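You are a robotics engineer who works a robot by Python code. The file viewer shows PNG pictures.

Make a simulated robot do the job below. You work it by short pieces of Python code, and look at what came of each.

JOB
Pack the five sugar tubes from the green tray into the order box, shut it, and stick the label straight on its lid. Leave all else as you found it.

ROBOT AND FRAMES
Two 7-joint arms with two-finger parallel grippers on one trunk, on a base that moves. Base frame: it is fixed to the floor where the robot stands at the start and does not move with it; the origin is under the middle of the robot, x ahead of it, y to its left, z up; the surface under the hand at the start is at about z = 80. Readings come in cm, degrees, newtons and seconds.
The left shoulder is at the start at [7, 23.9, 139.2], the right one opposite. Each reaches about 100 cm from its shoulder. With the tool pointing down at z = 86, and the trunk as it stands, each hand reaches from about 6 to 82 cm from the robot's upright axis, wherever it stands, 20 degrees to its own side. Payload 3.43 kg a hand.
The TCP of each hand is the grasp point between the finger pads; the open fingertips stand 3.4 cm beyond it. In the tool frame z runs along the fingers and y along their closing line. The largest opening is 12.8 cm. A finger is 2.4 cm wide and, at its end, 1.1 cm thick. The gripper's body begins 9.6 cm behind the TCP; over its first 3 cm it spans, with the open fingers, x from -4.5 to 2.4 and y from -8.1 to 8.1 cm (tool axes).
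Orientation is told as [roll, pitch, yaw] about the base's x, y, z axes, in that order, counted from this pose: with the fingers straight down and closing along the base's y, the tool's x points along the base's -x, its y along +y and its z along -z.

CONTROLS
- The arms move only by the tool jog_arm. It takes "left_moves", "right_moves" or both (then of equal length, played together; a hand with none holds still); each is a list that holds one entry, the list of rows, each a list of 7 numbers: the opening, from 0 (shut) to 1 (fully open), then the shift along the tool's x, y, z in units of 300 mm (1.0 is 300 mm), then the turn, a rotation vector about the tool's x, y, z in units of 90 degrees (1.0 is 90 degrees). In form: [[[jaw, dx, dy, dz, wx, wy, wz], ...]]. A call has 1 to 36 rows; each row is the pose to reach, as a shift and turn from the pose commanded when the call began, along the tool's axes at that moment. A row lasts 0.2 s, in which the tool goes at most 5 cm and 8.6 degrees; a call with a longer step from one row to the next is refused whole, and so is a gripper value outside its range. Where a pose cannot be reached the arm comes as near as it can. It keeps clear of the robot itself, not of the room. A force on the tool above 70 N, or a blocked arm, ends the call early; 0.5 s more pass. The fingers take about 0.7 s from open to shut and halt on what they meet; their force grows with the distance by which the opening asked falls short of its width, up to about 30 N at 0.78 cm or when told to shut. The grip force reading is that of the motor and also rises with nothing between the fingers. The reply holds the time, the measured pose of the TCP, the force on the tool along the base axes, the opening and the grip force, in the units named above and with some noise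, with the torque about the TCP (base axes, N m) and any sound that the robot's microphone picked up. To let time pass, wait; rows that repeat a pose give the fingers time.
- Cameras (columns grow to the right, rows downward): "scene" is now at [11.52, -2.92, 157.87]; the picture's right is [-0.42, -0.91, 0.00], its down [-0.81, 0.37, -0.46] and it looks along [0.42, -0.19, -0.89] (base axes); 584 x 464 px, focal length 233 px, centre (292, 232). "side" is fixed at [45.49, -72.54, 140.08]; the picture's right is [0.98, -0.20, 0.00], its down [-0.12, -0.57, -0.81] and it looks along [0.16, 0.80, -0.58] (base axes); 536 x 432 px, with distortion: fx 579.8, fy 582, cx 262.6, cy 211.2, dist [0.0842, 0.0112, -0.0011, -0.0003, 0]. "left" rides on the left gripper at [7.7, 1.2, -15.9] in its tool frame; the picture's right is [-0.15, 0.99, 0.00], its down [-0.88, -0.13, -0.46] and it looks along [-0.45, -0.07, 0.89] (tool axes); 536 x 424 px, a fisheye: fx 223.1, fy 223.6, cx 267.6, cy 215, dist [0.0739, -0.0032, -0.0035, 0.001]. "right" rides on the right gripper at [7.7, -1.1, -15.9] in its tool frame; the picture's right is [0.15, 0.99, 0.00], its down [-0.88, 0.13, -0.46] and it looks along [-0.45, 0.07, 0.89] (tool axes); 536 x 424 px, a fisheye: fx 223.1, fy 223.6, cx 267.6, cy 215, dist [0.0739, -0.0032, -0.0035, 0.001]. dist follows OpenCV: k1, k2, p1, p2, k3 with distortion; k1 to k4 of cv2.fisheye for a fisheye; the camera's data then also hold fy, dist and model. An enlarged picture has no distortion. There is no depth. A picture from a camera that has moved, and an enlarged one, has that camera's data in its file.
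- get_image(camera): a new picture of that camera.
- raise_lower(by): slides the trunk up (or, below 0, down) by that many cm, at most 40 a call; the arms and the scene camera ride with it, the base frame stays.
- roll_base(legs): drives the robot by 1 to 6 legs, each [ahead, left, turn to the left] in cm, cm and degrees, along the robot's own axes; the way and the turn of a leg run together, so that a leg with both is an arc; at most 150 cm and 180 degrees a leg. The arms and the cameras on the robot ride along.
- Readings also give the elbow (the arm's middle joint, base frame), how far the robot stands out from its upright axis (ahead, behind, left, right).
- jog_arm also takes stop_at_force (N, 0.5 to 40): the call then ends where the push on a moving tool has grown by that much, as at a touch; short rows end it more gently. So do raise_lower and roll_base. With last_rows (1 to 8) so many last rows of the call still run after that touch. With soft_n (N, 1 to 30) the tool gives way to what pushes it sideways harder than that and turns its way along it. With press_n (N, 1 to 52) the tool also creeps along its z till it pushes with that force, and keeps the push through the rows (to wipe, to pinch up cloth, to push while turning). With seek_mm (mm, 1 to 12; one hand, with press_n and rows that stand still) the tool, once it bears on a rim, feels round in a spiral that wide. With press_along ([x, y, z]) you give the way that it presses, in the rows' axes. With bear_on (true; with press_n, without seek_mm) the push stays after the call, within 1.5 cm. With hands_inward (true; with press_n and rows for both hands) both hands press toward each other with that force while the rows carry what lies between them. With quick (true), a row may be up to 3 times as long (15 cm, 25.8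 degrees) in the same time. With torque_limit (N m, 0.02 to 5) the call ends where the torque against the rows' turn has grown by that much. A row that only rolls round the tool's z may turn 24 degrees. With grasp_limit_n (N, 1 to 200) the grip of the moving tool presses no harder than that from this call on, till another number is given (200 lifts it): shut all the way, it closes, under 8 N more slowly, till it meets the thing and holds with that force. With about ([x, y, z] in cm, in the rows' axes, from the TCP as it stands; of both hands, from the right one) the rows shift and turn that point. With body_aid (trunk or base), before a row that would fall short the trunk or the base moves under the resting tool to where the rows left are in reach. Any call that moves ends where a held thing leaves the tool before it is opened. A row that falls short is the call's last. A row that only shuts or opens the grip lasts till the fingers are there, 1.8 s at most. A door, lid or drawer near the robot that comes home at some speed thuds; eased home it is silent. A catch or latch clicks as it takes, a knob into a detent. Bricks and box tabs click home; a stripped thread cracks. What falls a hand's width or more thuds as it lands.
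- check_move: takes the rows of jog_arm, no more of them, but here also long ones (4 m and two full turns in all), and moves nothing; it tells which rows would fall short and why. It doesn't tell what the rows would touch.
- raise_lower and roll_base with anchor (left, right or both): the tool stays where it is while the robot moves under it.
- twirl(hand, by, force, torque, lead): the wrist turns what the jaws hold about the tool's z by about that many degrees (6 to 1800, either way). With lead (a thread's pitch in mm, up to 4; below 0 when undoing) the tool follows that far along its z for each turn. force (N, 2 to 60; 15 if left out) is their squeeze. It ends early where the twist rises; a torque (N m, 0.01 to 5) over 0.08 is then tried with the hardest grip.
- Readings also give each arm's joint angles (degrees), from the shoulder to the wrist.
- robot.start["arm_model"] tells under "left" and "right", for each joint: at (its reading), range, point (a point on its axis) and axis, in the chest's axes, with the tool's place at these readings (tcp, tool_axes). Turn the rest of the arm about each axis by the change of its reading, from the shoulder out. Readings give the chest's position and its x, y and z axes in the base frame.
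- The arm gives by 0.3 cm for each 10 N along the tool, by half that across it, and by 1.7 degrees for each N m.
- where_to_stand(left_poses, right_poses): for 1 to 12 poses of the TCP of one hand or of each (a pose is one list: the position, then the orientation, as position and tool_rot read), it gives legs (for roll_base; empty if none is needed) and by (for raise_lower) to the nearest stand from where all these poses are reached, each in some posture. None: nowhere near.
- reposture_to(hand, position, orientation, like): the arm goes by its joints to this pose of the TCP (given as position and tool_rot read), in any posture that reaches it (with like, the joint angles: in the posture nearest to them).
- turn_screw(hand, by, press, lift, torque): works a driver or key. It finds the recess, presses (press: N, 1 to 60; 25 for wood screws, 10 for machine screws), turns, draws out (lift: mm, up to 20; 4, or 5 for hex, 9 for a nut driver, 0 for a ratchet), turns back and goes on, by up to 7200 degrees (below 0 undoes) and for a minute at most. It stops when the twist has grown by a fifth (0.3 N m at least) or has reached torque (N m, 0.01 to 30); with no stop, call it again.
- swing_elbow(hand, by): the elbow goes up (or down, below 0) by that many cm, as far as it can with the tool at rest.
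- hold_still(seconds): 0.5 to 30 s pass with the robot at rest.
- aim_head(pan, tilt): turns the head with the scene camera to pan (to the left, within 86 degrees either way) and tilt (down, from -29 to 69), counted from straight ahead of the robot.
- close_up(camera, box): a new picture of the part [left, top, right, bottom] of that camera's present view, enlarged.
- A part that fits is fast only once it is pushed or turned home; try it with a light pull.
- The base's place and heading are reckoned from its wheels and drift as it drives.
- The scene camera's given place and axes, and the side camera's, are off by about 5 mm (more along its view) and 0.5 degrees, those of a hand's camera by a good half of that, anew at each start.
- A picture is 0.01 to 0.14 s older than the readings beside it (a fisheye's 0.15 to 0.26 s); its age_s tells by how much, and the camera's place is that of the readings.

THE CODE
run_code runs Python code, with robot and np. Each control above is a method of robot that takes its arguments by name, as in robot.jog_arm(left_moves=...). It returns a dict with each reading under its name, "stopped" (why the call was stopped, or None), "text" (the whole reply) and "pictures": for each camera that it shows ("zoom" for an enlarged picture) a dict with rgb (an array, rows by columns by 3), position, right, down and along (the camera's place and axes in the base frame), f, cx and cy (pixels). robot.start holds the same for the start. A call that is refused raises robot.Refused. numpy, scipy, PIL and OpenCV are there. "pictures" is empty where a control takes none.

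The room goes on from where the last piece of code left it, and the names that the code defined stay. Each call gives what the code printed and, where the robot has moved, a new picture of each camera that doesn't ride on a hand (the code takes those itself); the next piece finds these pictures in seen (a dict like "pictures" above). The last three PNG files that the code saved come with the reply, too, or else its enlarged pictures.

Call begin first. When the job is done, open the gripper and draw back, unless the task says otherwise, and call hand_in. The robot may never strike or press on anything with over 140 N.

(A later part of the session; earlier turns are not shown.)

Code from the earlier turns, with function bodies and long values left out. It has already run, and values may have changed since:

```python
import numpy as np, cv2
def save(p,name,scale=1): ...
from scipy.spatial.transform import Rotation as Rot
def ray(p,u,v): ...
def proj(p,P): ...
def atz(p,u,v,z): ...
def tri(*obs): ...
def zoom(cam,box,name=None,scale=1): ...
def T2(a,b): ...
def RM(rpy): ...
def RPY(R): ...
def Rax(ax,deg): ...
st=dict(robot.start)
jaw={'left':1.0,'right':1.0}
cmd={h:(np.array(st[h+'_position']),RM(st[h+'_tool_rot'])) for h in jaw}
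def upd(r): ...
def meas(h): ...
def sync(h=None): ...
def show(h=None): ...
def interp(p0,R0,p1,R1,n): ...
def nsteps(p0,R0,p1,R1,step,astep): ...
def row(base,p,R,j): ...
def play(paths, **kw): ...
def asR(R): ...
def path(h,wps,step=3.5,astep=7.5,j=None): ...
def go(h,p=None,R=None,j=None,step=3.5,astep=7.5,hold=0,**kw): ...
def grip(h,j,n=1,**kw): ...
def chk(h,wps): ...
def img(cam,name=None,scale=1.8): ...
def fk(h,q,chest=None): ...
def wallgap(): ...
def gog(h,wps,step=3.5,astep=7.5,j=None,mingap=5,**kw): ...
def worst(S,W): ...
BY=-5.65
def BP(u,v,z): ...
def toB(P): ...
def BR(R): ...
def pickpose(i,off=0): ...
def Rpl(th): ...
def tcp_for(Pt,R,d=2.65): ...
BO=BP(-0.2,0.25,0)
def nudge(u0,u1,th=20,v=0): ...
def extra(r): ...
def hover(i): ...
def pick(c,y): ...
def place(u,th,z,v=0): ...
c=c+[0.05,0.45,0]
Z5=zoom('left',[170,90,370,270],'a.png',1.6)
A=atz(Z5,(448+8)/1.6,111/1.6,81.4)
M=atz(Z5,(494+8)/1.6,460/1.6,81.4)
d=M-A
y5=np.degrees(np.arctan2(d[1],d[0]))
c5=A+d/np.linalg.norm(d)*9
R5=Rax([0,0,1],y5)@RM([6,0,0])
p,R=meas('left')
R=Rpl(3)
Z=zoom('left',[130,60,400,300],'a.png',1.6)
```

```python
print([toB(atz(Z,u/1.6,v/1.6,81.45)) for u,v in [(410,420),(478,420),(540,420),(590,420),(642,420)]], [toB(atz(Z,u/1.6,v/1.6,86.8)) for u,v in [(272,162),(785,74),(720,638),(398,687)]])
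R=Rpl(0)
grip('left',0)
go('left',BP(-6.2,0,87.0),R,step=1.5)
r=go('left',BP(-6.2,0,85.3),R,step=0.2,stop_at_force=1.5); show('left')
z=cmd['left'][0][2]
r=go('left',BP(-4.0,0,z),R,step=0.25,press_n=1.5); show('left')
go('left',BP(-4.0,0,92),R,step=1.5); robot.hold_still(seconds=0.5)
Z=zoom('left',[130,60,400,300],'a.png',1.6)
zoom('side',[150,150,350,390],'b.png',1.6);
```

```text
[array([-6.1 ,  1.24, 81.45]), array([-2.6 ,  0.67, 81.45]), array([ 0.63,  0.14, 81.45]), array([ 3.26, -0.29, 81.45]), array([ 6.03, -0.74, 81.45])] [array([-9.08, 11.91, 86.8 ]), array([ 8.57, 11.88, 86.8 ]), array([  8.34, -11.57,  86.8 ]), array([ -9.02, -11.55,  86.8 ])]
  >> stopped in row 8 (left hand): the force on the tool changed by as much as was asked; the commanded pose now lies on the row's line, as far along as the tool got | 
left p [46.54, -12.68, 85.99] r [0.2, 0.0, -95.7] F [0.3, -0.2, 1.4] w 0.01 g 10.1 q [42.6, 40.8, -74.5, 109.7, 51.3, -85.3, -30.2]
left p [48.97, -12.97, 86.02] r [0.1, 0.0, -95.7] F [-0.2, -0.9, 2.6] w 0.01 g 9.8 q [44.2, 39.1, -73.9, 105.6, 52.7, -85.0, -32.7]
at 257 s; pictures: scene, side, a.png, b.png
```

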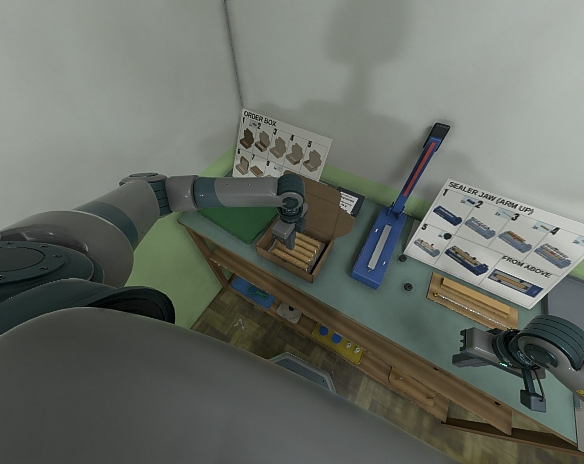

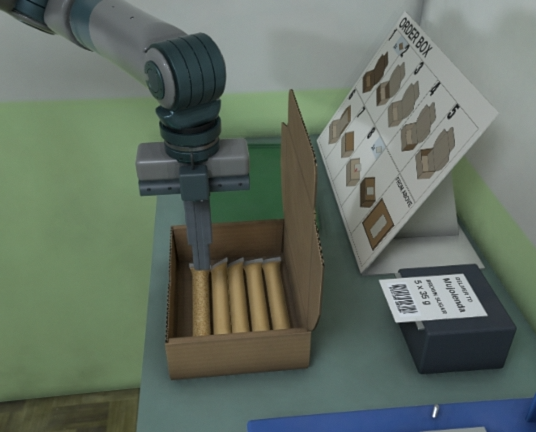

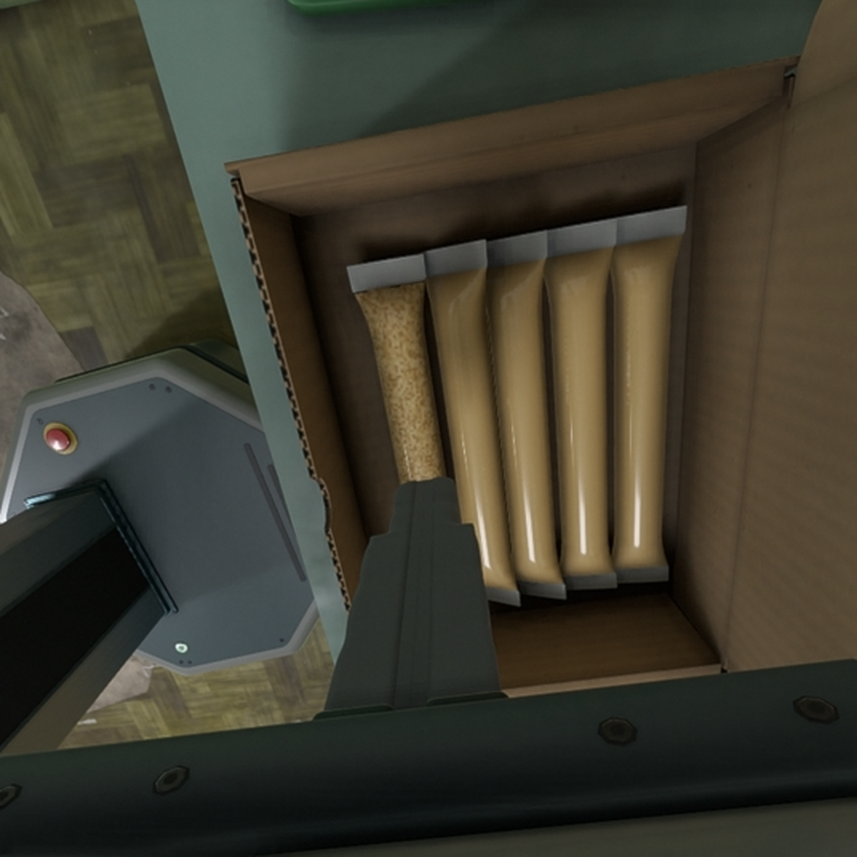

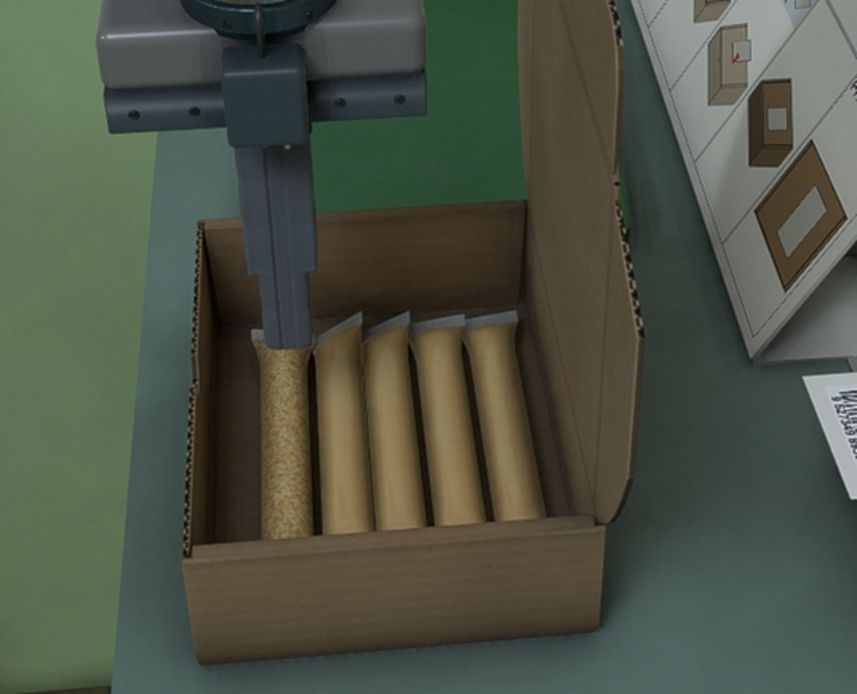

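```python
gog('left',[(BP(-6,3,97),None),(BP(-12,16,97),[0,0,-40])]); show('left')
upd(robot.aim_head(pan=20,tilt=52)); robot.hold_still(seconds=0.5)
C2=img('scene')
cx=proj(C2,BP(5,0,93)); print(cx)
Zs=zoom('scene',[cx[0]-70,cx[1]-60,cx[0]+70,cx[1]+70],'a.png',2)
Zd=zoom('side',[150,80,350,390],'b.png',2)
cc=proj(C2,[83,12,95]); Zc=zoom('scene',[cc[0]-62,cc[1]-50,cc[0]+62,cc[1]+50],'c.png',2)
```

```text
left p [42.61, 3.95, 96.96] r [-0.1, 0.3, -40.0] F [-0.7, -0.2, -0.3] w 0.01 g 10.2 q [37.7, 65.3, -58.1, 123.3, 64.2, -86.8, 12.9]
[293.27 237.51]
at 266 s; pictures: scene, side, a.png, b.png, c.png
```

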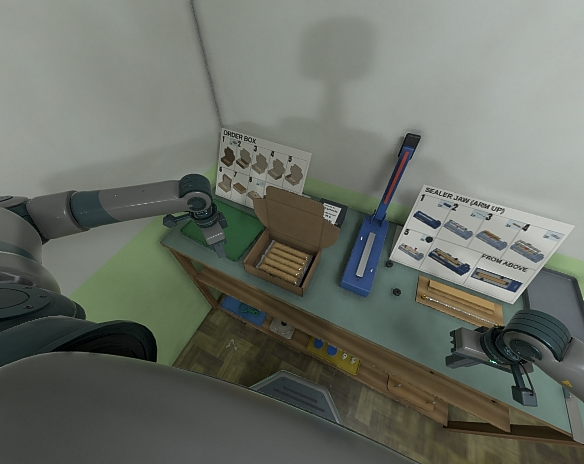

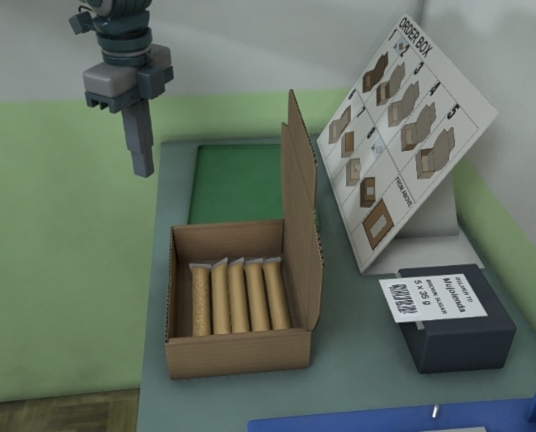

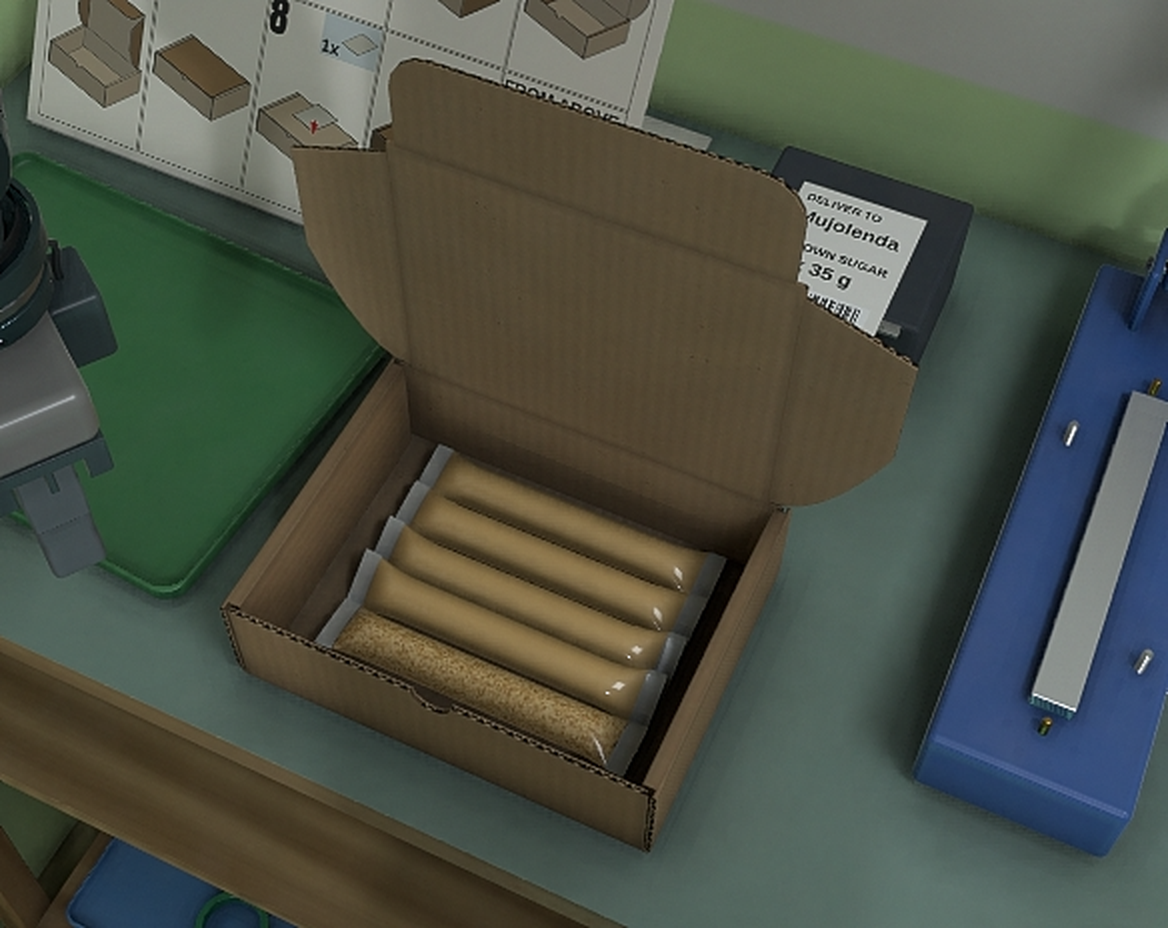

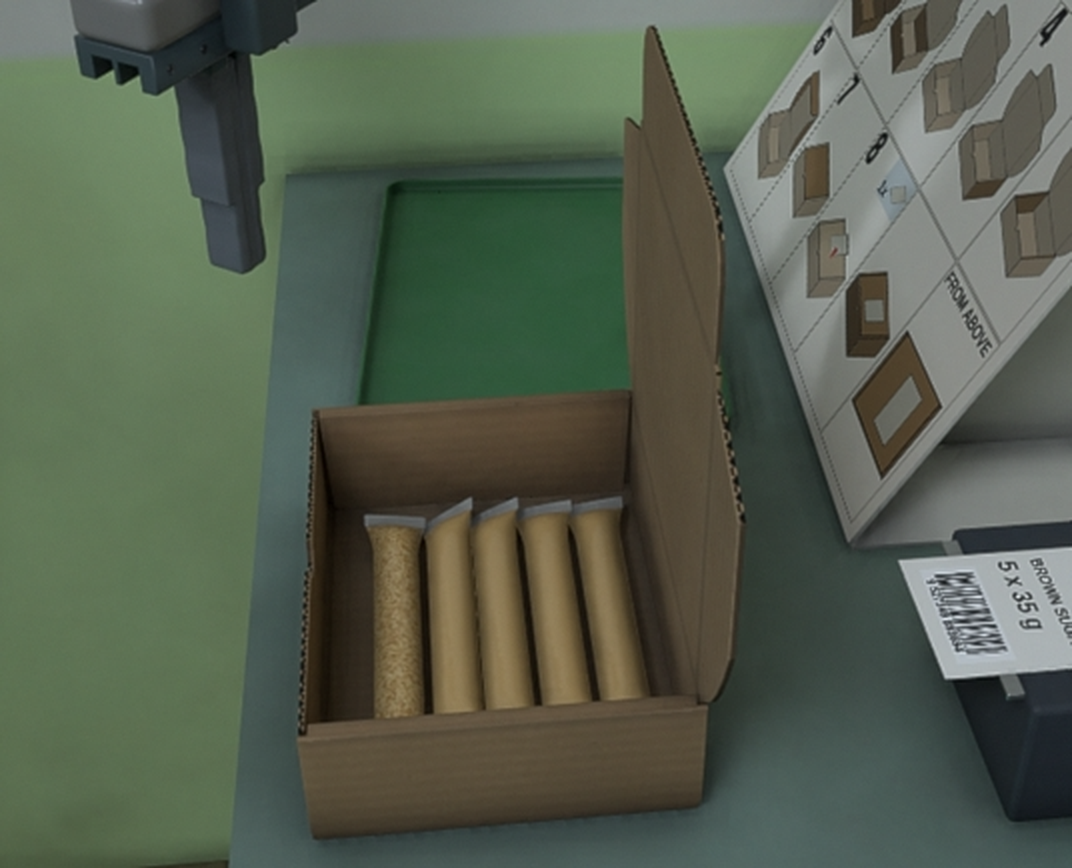

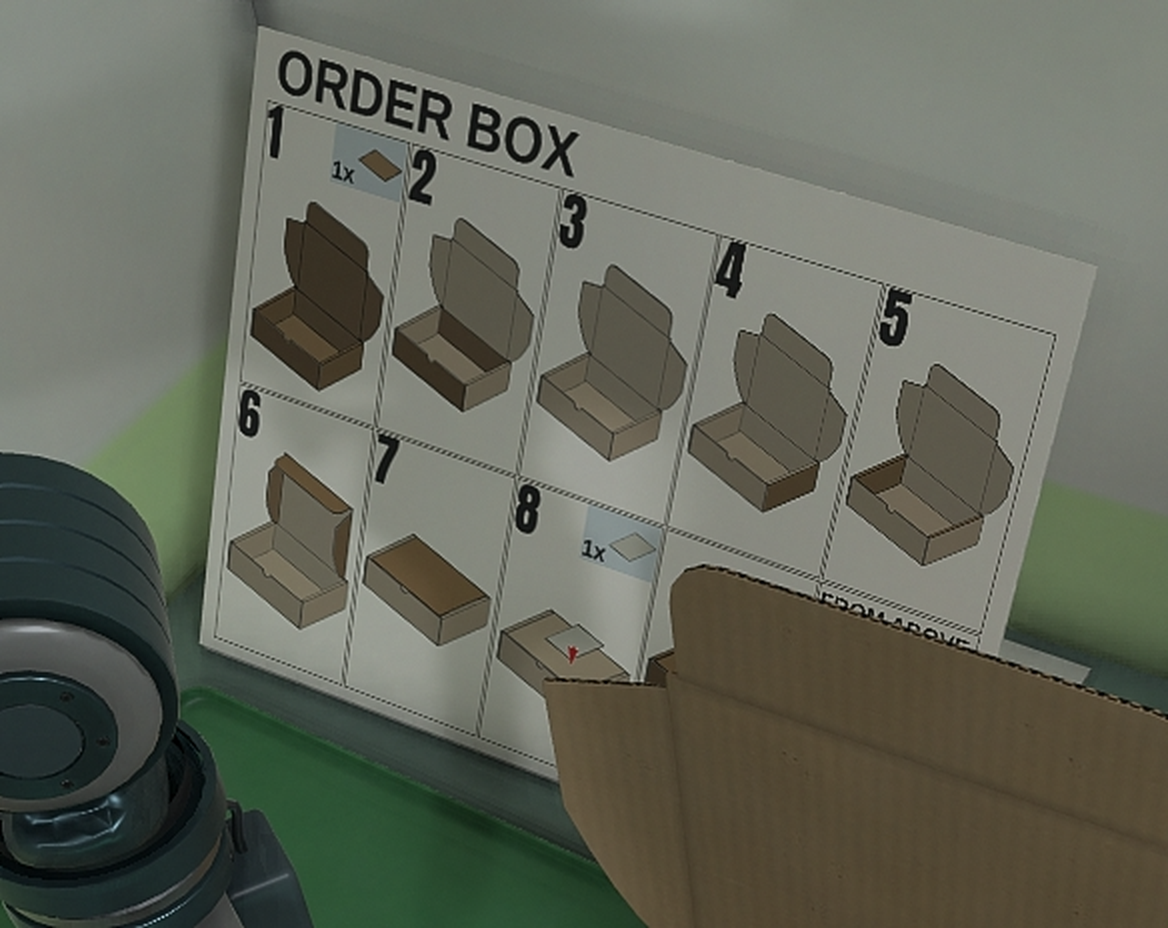

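```python
from scipy.optimize import least_squares
HU,HV,ZT=8.8,11.75,86.8
def corr(p,x):
    q=dict(p); Rc=Rot.from_rotvec(np.radians(x[3:])).as_matrix()
    A=np.array([p['right'],p['down'],p['along']]).T
    A2=A@Rc; q['right'],q['down'],q['along']=A2.T; q['position']=np.array(p['position'])+x[:3]
    return q
def fitcam(p,obs,s=2):
    def f(x):
        q=corr(p,x); return np.concatenate([proj(q,P)-np.array(uv)/s for P,uv in obs]+[x[:3]/0.7,x[3:]/0.5])
    r=least_squares(f,np.zeros(6)); print(r.x,np.abs(r.fun[:-6]).max()); return r.x
BO0=BO.copy(); BO=BP(-0.1,0.1,0)
xs=fitcam(Zd,[(BP(-HU,HV,ZT),(313,411)),(BP(-HU,-HV,ZT),(299,735)),(BP(HU,-HV,ZT),(708,703)),(BP(HU,HV,ZT),(631,391)),(BP(-HU,-HV,80),(313,838)),(BP(HU,-HV,80),(702,803)),(meas('left')[0]+meas('left')[1]@np.array([0,0,3.4]),(238,265))])
xc=fitcam(Zs,[(BP(-HU,HV,ZT),(222,606)),(BP(-HU,-HV,ZT),(657,791)),(BP(HU,-HV,ZT),(790,510)),(BP(HU,HV,ZT),(391,360)),(BP(-HU,HV,80),(238,668)),(BP(-HU,-HV,80),(650,850)),(meas('left')[0]+meas('left')[1]@np.array([0,0,3.4]),(78,560))])
D=corr(Zd,xs); Cs=corr(Zs,xc)
def TT(a,b): X,e=tri((D,a[0]/2,a[1]/2),(Cs,b[0]/2,b[1]/2)); return toB(X),e
print('Lwing tip',TT((626,120),(294,147)),'Rwing tip',TT((745,518),(918,369)),'Rcrease',TT((720,368),(806,285)),'Rknee',TT((733,660),(895,455)))
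def atu(p,px,py,u):
    o,d=ray(p,px,py); o=toB(o); d=Rax([0,0,1],-BY)@d; return o+d*(u-o[0])/d[0]
def atv(p,px,py,v):
    o,d=ray(p,px,py); o=toB(o); d=Rax([0,0,1],-BY)@d; return o+d*(v-o[1])/d[1]
for n,(a,b) in dict(Ltip=(294,147),Lroot=(386,151),Lcre=(388,139),Rcre=(806,285),Rroot=(801,303),Rtip=(918,369),Rknee=(895,455),Lknee=(308,245),hL=(405,365),hR=(773,502),topL=(415,60),topR=(770,180),c1=(850,490),c2=(815,504),tuckR=(806,215),tuckL=(391,85),wcL=(397,250),wcR=(790,380)).items(): print(n,atu(Cs,a/2,b/2,8.5))
```

```text
[-0.85 -0.97 -0.24  0.35  0.14  0.4 ] 1.7151142445475784
[-0.02 -0.47 -0.08 -0.47  0.73  0.48] 2.8195351686881054
Lwing tip (array([  8.85,  15.8 , 101.18]), [0.05, 0.05]) Rwing tip (array([  8.71, -16.35, 101.07]), [0.09, 0.09]) Rcrease (array([  8.75, -10.72, 103.85]), [0.01, 0.01]) Rknee (array([  8.74, -16.43,  94.12]), [0.08, 0.08])
Ltip [  8.5   15.52 101.68]
Lroot [  8.5   10.21 103.61]
Lcre [  8.5   10.02 104.46]
Rcre [  8.5  -10.77 104.14]
Rroot [  8.5  -10.69 102.88]
Rtip [  8.5  -16.4  101.19]
Rknee [  8.5  -16.42  94.58]
Lknee [ 8.5  15.75 94.48]
hL [ 8.5  10.63 87.05]
hR [  8.5  -11.02  87.12]
topL [  8.5    8.14 110.  ]
topR [  8.5   -8.51 109.67]
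c1 [  8.5  -14.74  90.56]
c2 [  8.5  -13.18  88.31]
tuckR [  8.5  -10.26 108.35]
tuckL [  8.5    9.52 108.01]
wcL [ 8.5  10.26 96.65]
wcR [  8.5  -10.8   97.35]
at 266 s; pictures: none, as the robot has not moved
```

```python
r=upd(robot.raise_lower(by=6)); extra(r); sync(); show()
UL=8.72
def wingpose(side,phi,w=4.0,z=100.7,yaw0=-90):
    # side=+1 left wing; phi fold angle
    Rz=Rax([0,0,1],side*phi); c=np.array([UL,side*10.5,z])+Rz@np.array([0,side*w,0])
    return BP(*c), Rax([0,0,1],BY)@Rz@RM([0,0,yaw0])
p,R=wingpose(1,0)
chk('left',[(BP(-2,15,108),R),(p+[0,0,7],R),(p,R),wingpose(1,70),wingpose(1,135)])
gog('left',[(BP(-2,15,108),R),(p+[0,0,6.8],R)],j=2.4/12.8); robot.hold_still(seconds=0.5); show('left'); print(wallgap())
Z=zoom('left',[150,60,390,300],'a.png',1.6)
zoom('side',[200,0,380,200],'b.png',1.6);
```

```text
left p [42.77, 3.9, 102.87] r [-0.1, 0.3, -40.0] F [-0.1, 0.7, 0.6] w 0.01 g 9.8 q [38.5, 65.4, -58.7, 123.5, 64.5, -86.8, 13.2]
right p [35.74, -66.79, 98.11] r [0.0, 0.3, -0.1] F [-0.7, -0.3, 0.1] w 0.0 g 23.4 q [19.3, 62.6, -48.8, 130.4, -126.7, 88.1, -122.9]
every row is in reach
left p [62.92, 0.38, 107.65] r [0.0, -0.1, -95.6] F [0.4, -0.8, 0.1] w 2.42 g 0.0 q [60.0, 45.2, -63.4, 90.3, 69.3, -94.0, -56.1]
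13.411150000000003
at 277 s; pictures: scene, side, a.png, b.png
```

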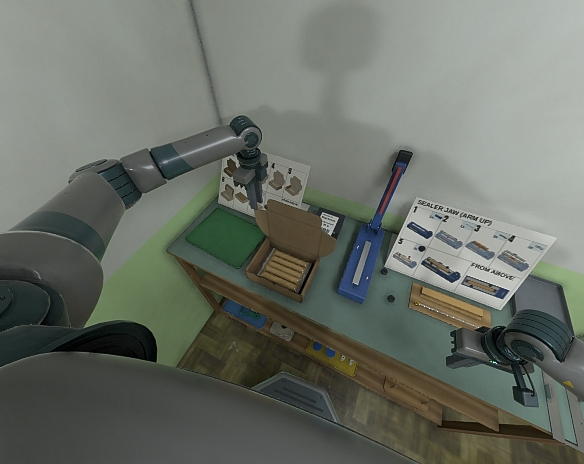

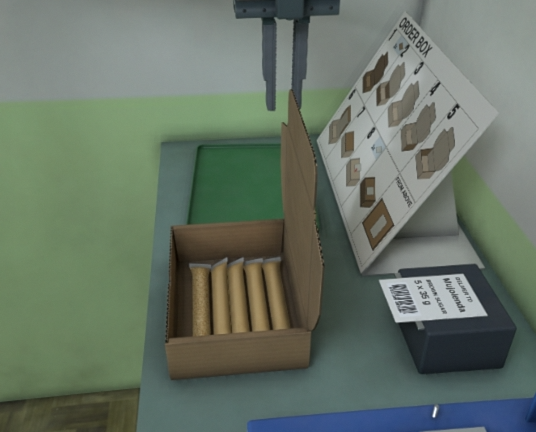

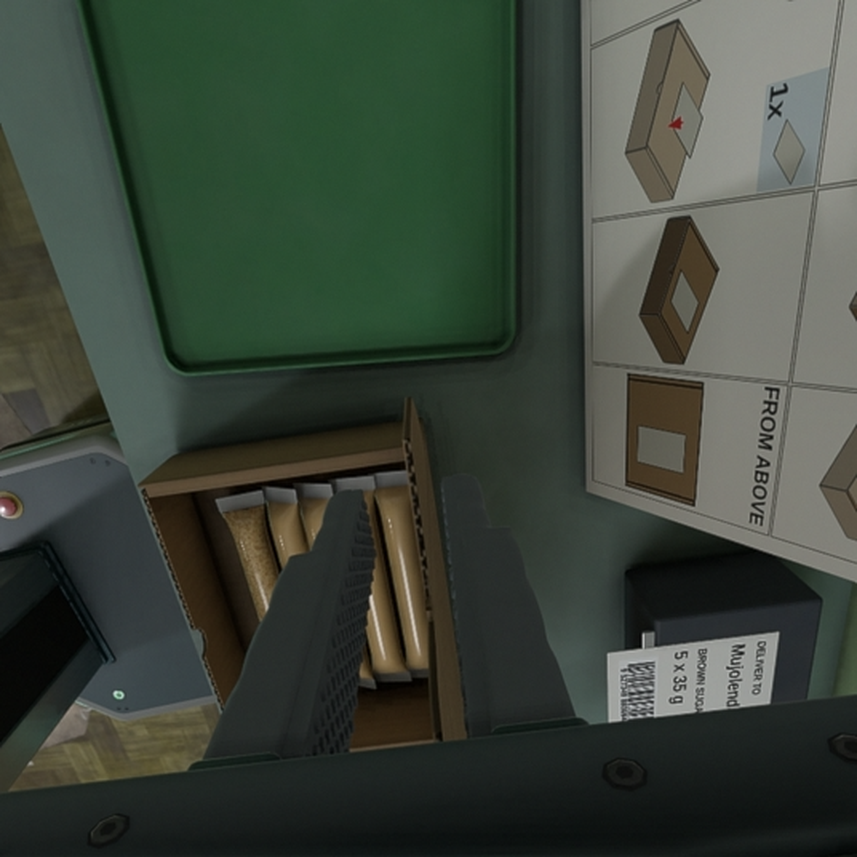

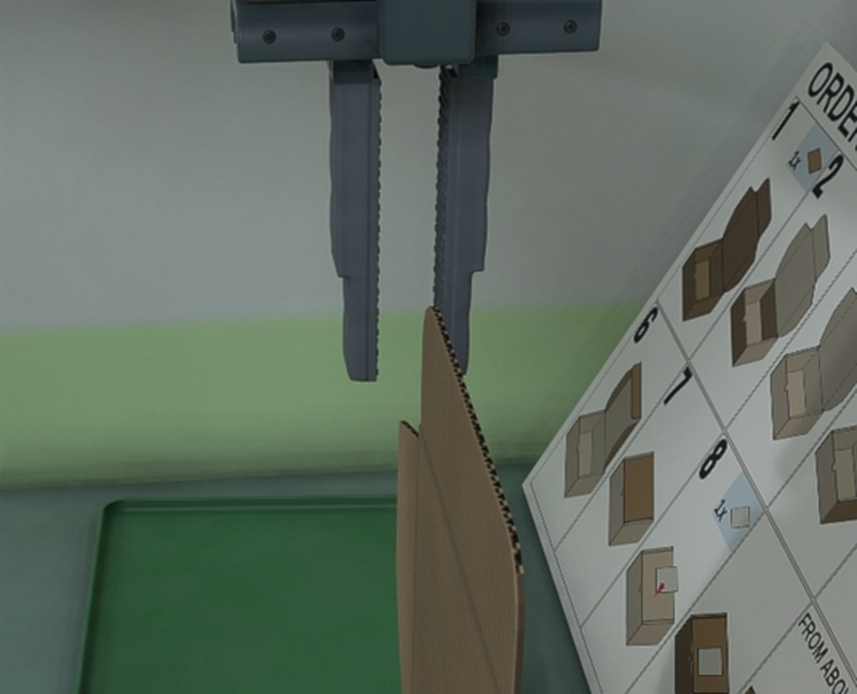

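```python
UL=8.95
p,R=wingpose(1,0)
go('left',p,R,step=1.5); robot.hold_still(seconds=0.5)
zoom('left',[150,60,390,300],'c.png',1.3)
grip('left',0,grasp_limit_n=12); show('left')
def arc(h,side,a0,a1,da=5,**kw):
    n=int(np.ceil(abs(a1-a0)/da)); return play({h:[wingpose(side,a,**kw)+(jaw[h],) for a in np.linspace(a0,a1,n+1)[1:]]})
arc('left',1,0,35); r=upd(robot.hold_still(seconds=1.5)); show('left'); print(st['left_ft_torque'])
zoom('side',[150,30,350,390],'b.png',1.6);
```

```text
left p [63.33, 0.22, 100.98] r [0.0, 0.2, -95.7] F [-0.1, 0.3, 0.2] w 0.25 g 9.3 q [55.4, 43.2, -64.9, 85.5, 65.3, -87.7, -58.3]
left p [60.71, -0.19, 100.85] r [0.1, 0.0, -61.1] F [-0.1, -0.1, 0.5] w 0.25 g 13.0 q [50.8, 44.2, -59.9, 91.0, 62.9, -90.7, -21.9]
[-0.03, 0.04, -0.14]
at 284 s; pictures: scene, side, c.png, b.png
```

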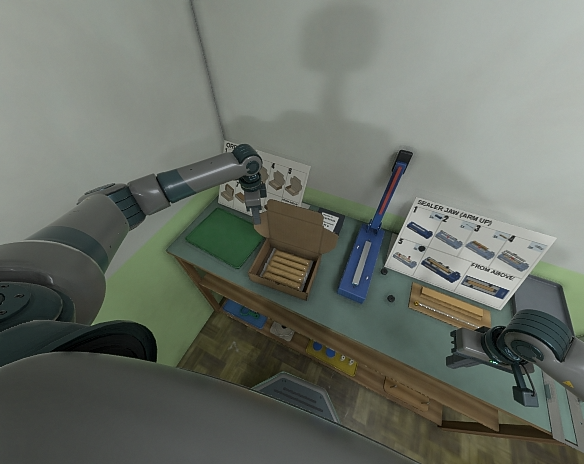

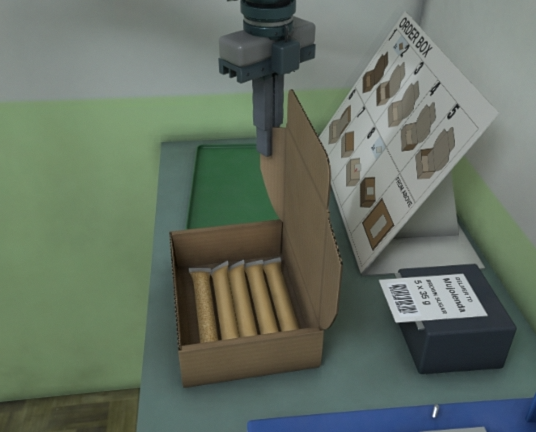

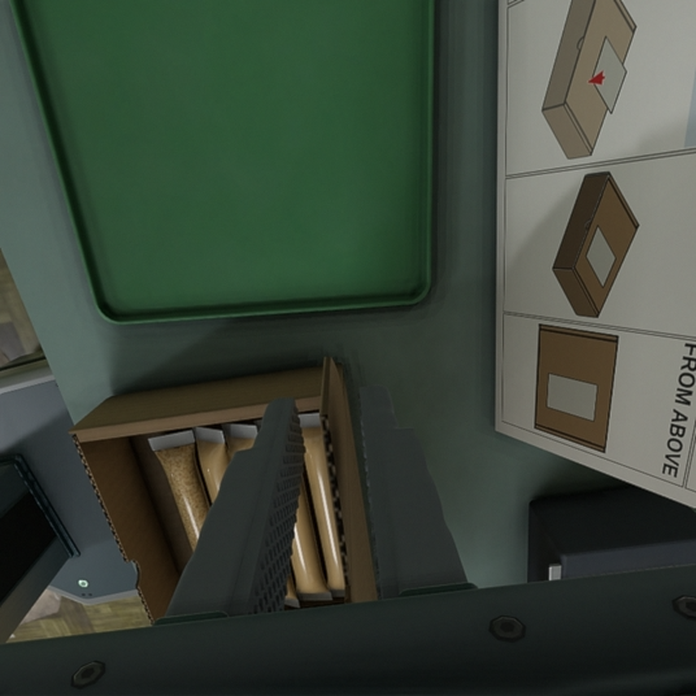

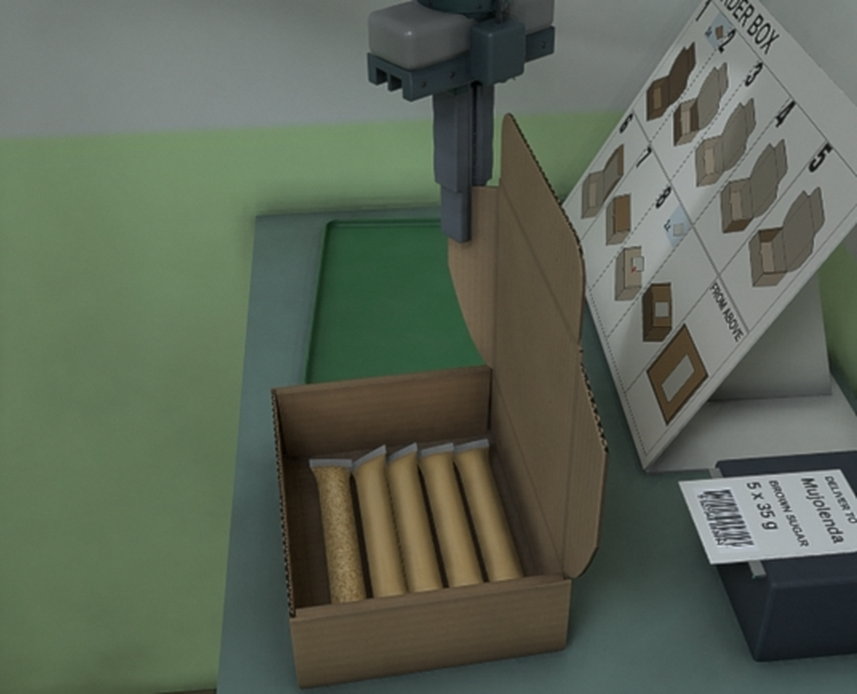

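```python
def side(name='b.png',box=(150,80,350,390),s=2):
    z=zoom('side',box,name,s); 
    return corrz(z,Zd,xs)
def corrz(z,ref,x):
    # same world-frame correction as fitted on ref
    A=np.array([ref['right'],ref['down'],ref['along']]).T; W=A@Rot.from_rotvec(np.radians(x[3:])).as_matrix()@np.linalg.inv(A)
    q=dict(z)
    for k in ('right','down','along'): q[k]=W@np.array(z[k])
    q['position']=np.array(z['position'])+x[:3]; return q
D1=side()
def boxfit(p,pts,s=2,setit=True):
    global BO,BY
    loc=dict(FL=(-HU,HV,ZT),FR=(-HU,-HV,ZT),BR=(HU,-HV,ZT),BL=(HU,HV,ZT),FRb=(-HU,-HV,80),BRb=(HU,-HV,80),FLb=(-HU,HV,80))
    def f(x): return np.concatenate([proj(p,np.array([x[0],x[1],0])+Rax([0,0,1],x[2])@np.array(loc[k]))-np.array(v)/s for k,v in pts.items()])
    r=least_squares(f,[BO[0],BO[1],BY]); print('box',r.x,'res',np.abs(r.fun).max().round(2))
    if setit: BO=np.array([r.x[0],r.x[1],0]); BY=r.x[2]
    return r.x
print(BO,BY)
chk('right',[([44,-40,98],[0,0,0]),([47,-26,95],[0,0,0]),([47,-26,87],[0,0,0])])
gog('right',[([44,-40,98],[0,0,0]),([47,-26,95],[0,0,0])],j=3.5/12.8); robot.hold_still(seconds=0.5); show('right')
Zr=zoom('right',[150,60,390,300],'a.png',2)
```

```text
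[ 52.89 -13.17   0.  ] -5.65
every row is in reach
right p [47.04, -26.09, 95.16] r [0.0, -0.1, -0.1] F [-0.4, 0.8, 0.4] w 3.53 g 0.0 q [46.9, 7.0, -76.7, 94.4, -132.8, 97.8, -100.9]
at 289 s; pictures: scene, side, b.png, a.png
```

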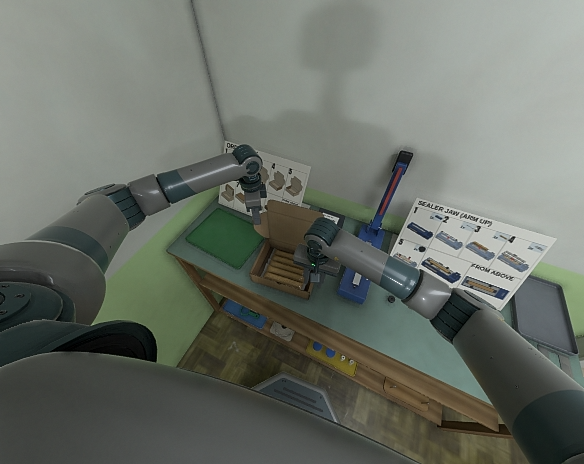

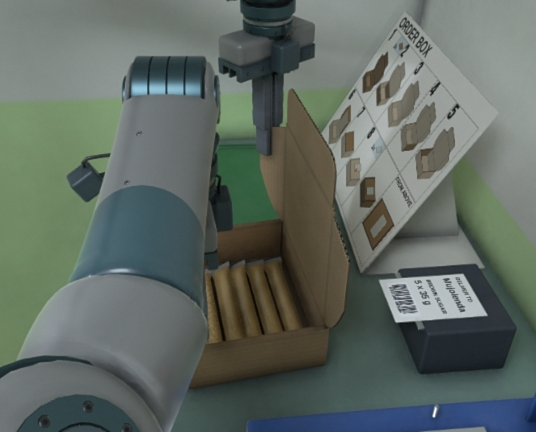

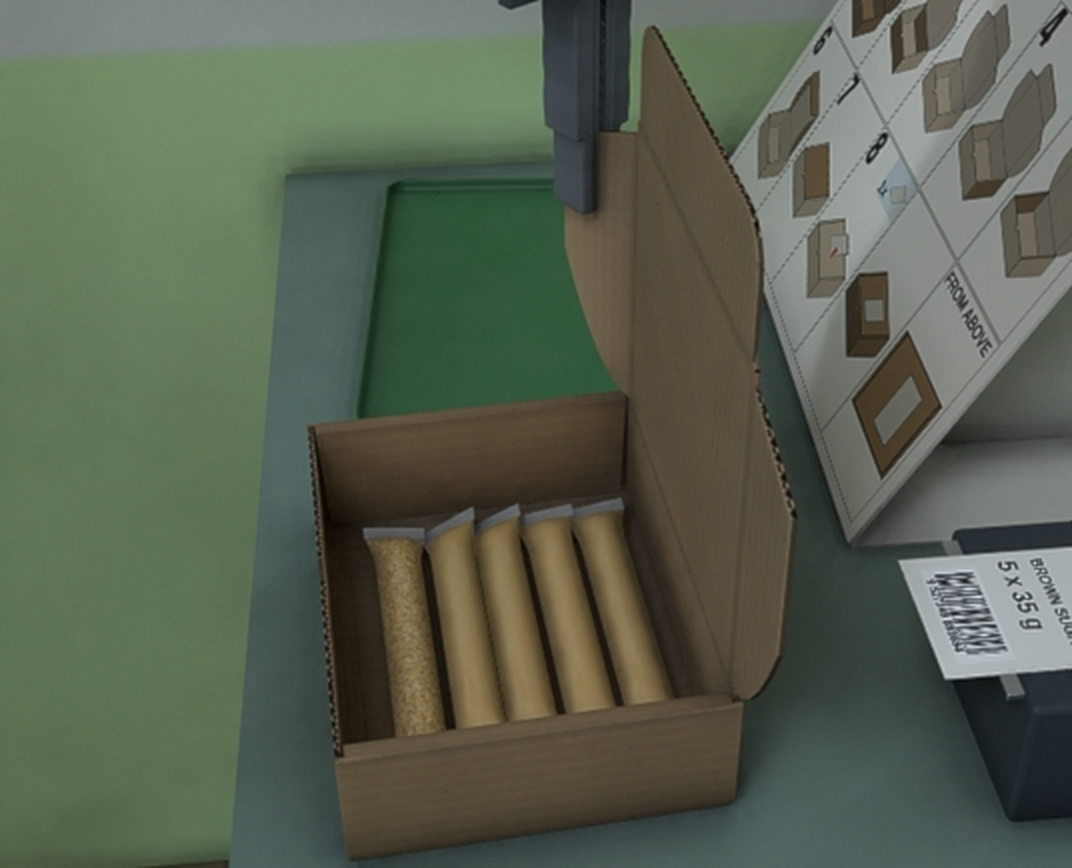

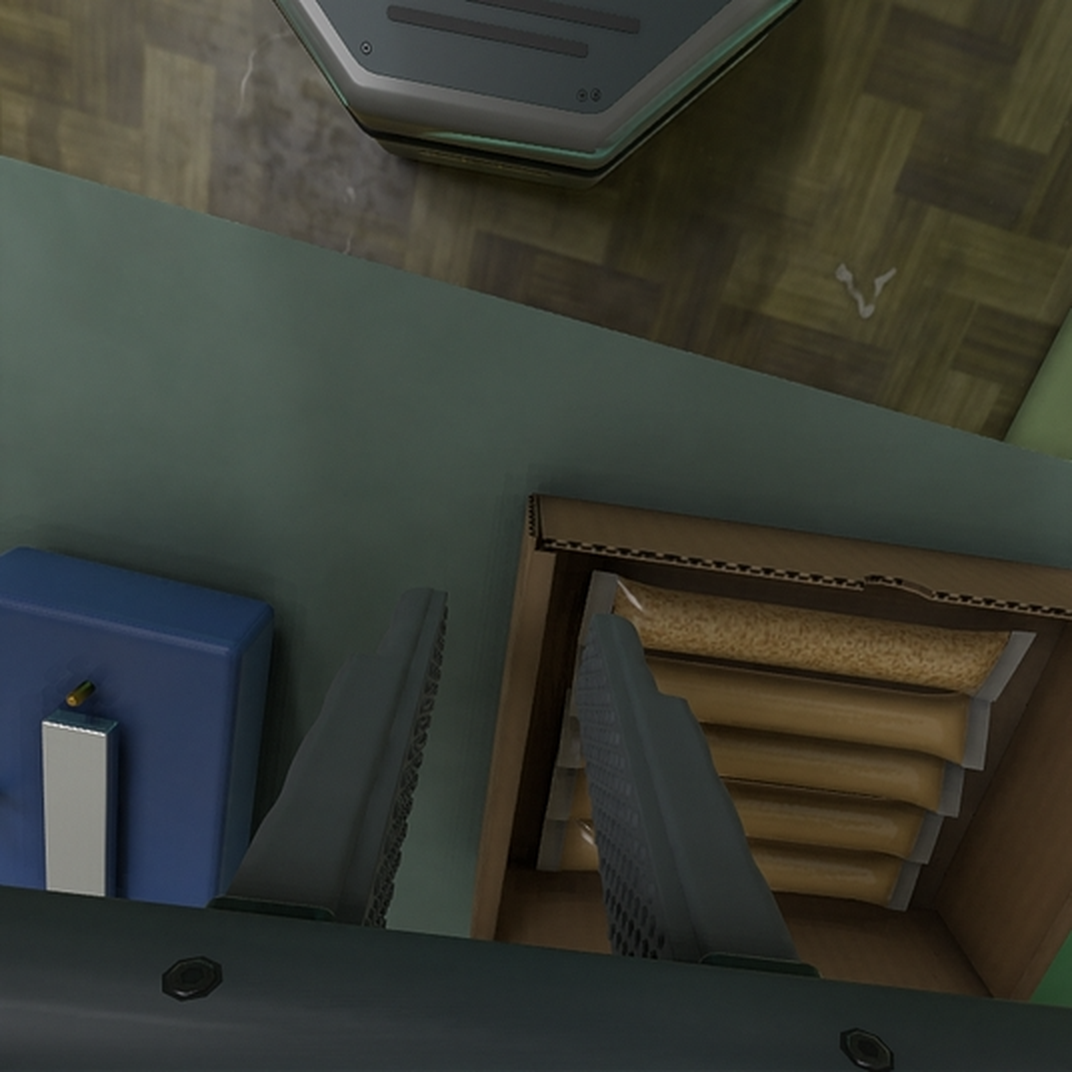

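```python
boxfit(D1,dict(FL=(307,426),FR=(333,759),BR=(743,702),BL=(627,392),FRb=(348,859),BRb=(733,801)),setit=False)
a=atz(Zr,531/2,549/2,ZT); b=atz(Zr,1072/2,620/2,ZT); c=atz(Zr,471/2,937/2,ZT); print(a,b,c,np.degrees(np.arctan2(-(b-a)[0],(b-a)[1])),np.degrees(np.arctan2((c-a)[1],(c-a)[0])))
D2=side()
print(atz(D2,1,1,ZT))
p,R=meas('right')
for x in (-1.2,1.2):
    for yy in (-1.76,1.76): print(x,yy,proj(Zr,p+R@np.array([x,yy,3.4]))*2)
```

```text
box [ 53.46 -13.99  -1.46] res 1.41
[ 45.96 -25.97  86.8 ] [45.71 -8.23 86.8 ] [ 62.07 -25.97  86.8 ] 0.8110477398258613 0.00651254946435193
[24.79 61.53 86.8 ]
-1.2 -1.76 [450.04 672.88]
-1.2 1.76 [579.78 690.46]
1.2 -1.76 [460.09 587.37]
1.2 1.76 [596.67 606.89]
at 289 s; pictures: b.png
```

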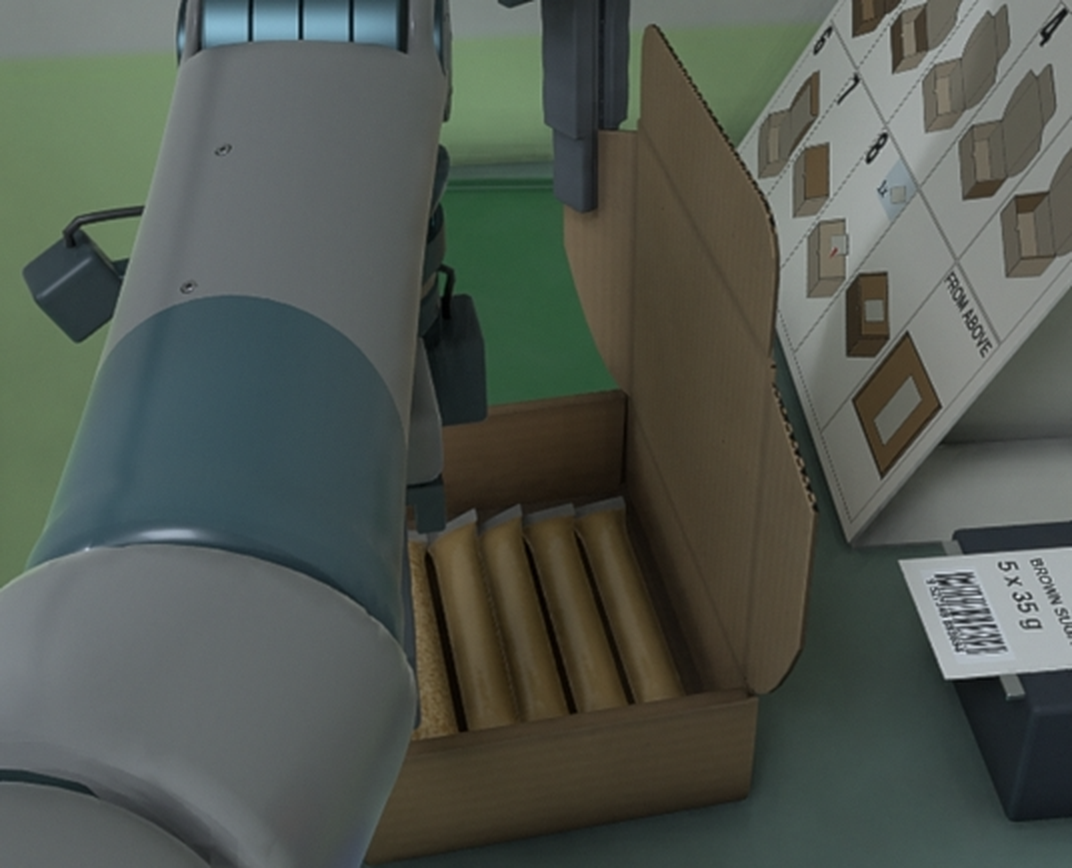

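```python
go('right',[49.3,-25.15,92],[0,0,0.4],step=1.5)
r=go('right',[49.3,-25.15,87.2],step=1,stop_at_force=4)
grip('right',0,grasp_limit_n=20); r=upd(robot.hold_still(seconds=1)); show()
ax=BP(UL,10.5,0); p0,R0_=cmd['right']
def about(p,R,c,axis,deg):
    Q=Rax(axis,deg); return c+Q@(p-c),Q@R
play({'right':[about(p0,R0_,ax,[0,0,1],a)+(0,) for a in np.linspace(-1,-6,6)]}); upd(robot.hold_still(seconds=1)); show(); print(st['left_ft_torque'])
arc('left',1,35,90); upd(robot.hold_still(seconds=1)); show(); print(st['left_ft_torque'],toB(meas('right')[0]))
D2=side()
```

```text
left p [60.77, 0.04, 100.95] r [0.1, 0.0, -61.1] F [-0.1, 1.8, 0.6] w 0.25 g 13.0 q [50.8, 44.2, -59.9, 91.2, 62.8, -90.8, -21.6]
right p [49.28, -25.4, 87.25] r [-0.3, -0.1, 0.5] F [-0.3, -1.9, 0.5] w 0.9 g 21.0 q [44.7, 4.1, -79.5, 79.8, -135.8, 87.4, -107.9]
left p [60.78, 0.08, 100.95] r [0.2, 0.0, -61.1] F [0.3, 1.3, 1.1] w 0.25 g 13.3 q [50.8, 44.2, -59.9, 91.3, 62.7, -90.7, -21.5]
right p [47.27, -23.7, 87.26] r [-0.1, -0.2, -5.6] F [-0.1, -2.3, 0.0] w 0.9 g 20.8 q [42.3, 2.8, -78.6, 81.7, -138.7, 89.4, -100.4]
[-0.03, -0.04, -0.08]
left p [58.79, -3.17, 100.87] r [0.2, -0.2, -5.7] F [0.7, 3.6, 0.4] w 0.25 g 12.9 q [45.0, 40.9, -52.7, 96.3, 57.7, -96.6, 36.7]
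right p [47.3, -23.72, 87.26] r [-0.1, -0.2, -5.6] F [0.6, -1.1, -0.2] w 0.9 g 20.3 q [42.2, 2.7, -78.5, 81.6, -138.7, 89.3, -100.3]
[0.0, -0.04, -0.02] [ -4.52 -11.05  87.26]
at 301 s; pictures: scene, side, b.png
```

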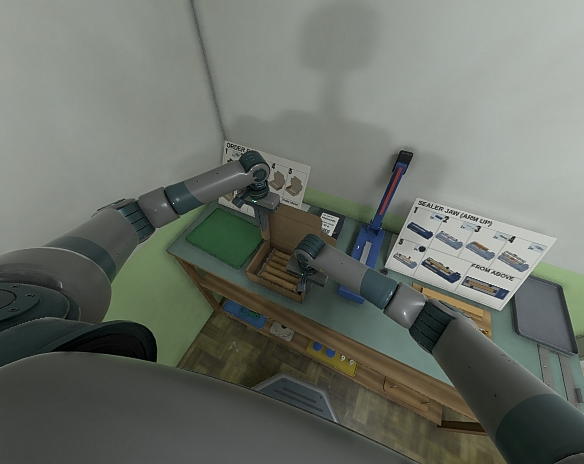

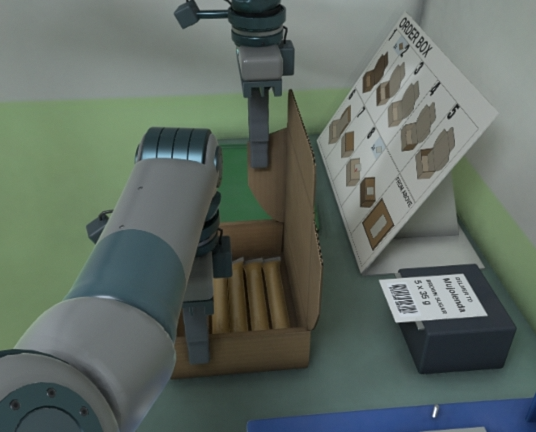

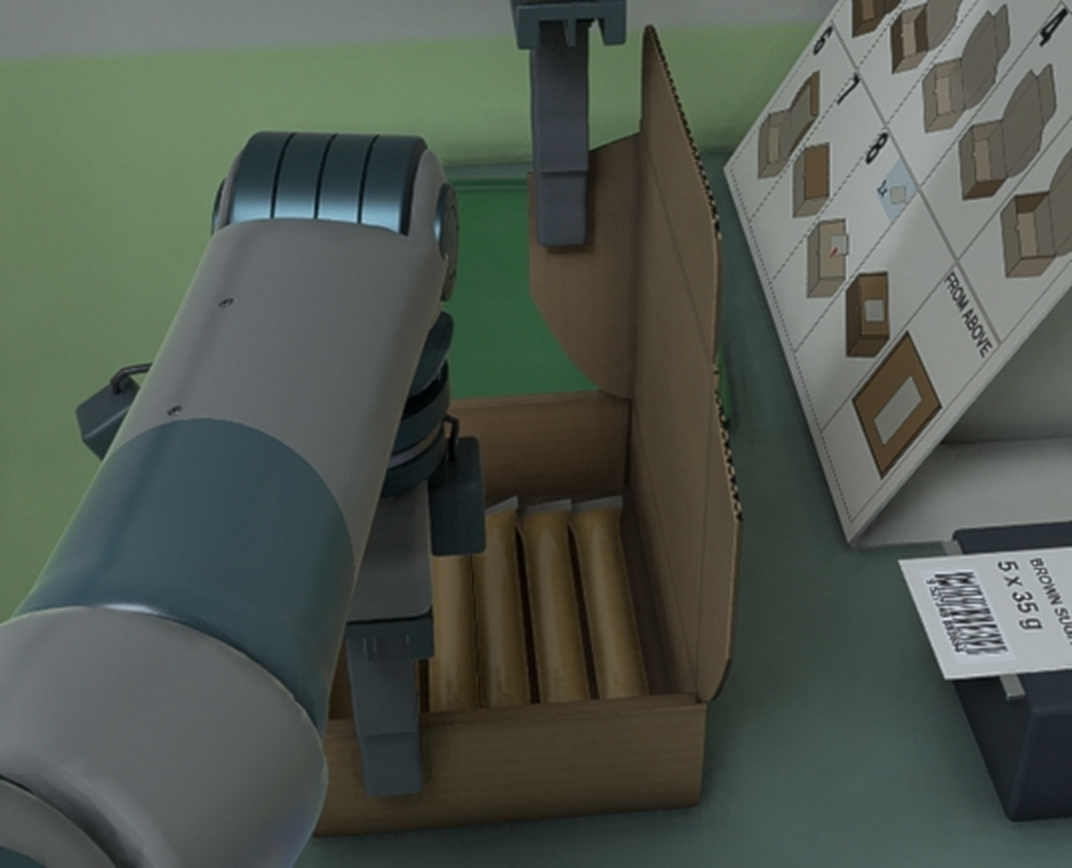

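```python
def torque_at_crease(side):
    p,_=meas('left'); c=BP(UL,side*10.5,p[2]); return st['left_ft_torque'][2]+np.cross((p-c)/100,st['left_wrist_force'])[2]
for a0,a1 in [(90,110),(110,130),(130,115),(115,100)]:
    arc('left',1,a0,a1); upd(robot.hold_still(seconds=1.5)); print(a1,st['left_wrist_force'],st['left_ft_torque'],round(torque_at_crease(1),3), st.get('left_mean force'))
grip('left',4.0/12.8,n=4); upd(robot.hold_still(seconds=1.5))
Z=zoom('left',[150,60,390,300],'a.png',1.6)
D2=side()
```

```text
110 [0.2, 1.8, -0.6] [0.07, -0.13, -0.03] -0.1 [1.02, 2.4, 0.59]
130 [1.4, 2.9, 1.3] [0.04, -0.03, -0.01] -0.075 [0.52, 3.05, 0.97]
115 [0.8, 1.9, -0.7] [0.04, -0.07, 0.01] -0.052 [0.64, 2.1, 0.87]
100 [0.6, 1.2, 1.1] [0.08, -0.21, 0.03] -0.016 [1.04, 1.89, 1.43]
at 315 s; pictures: scene, side, a.png, b.png
```

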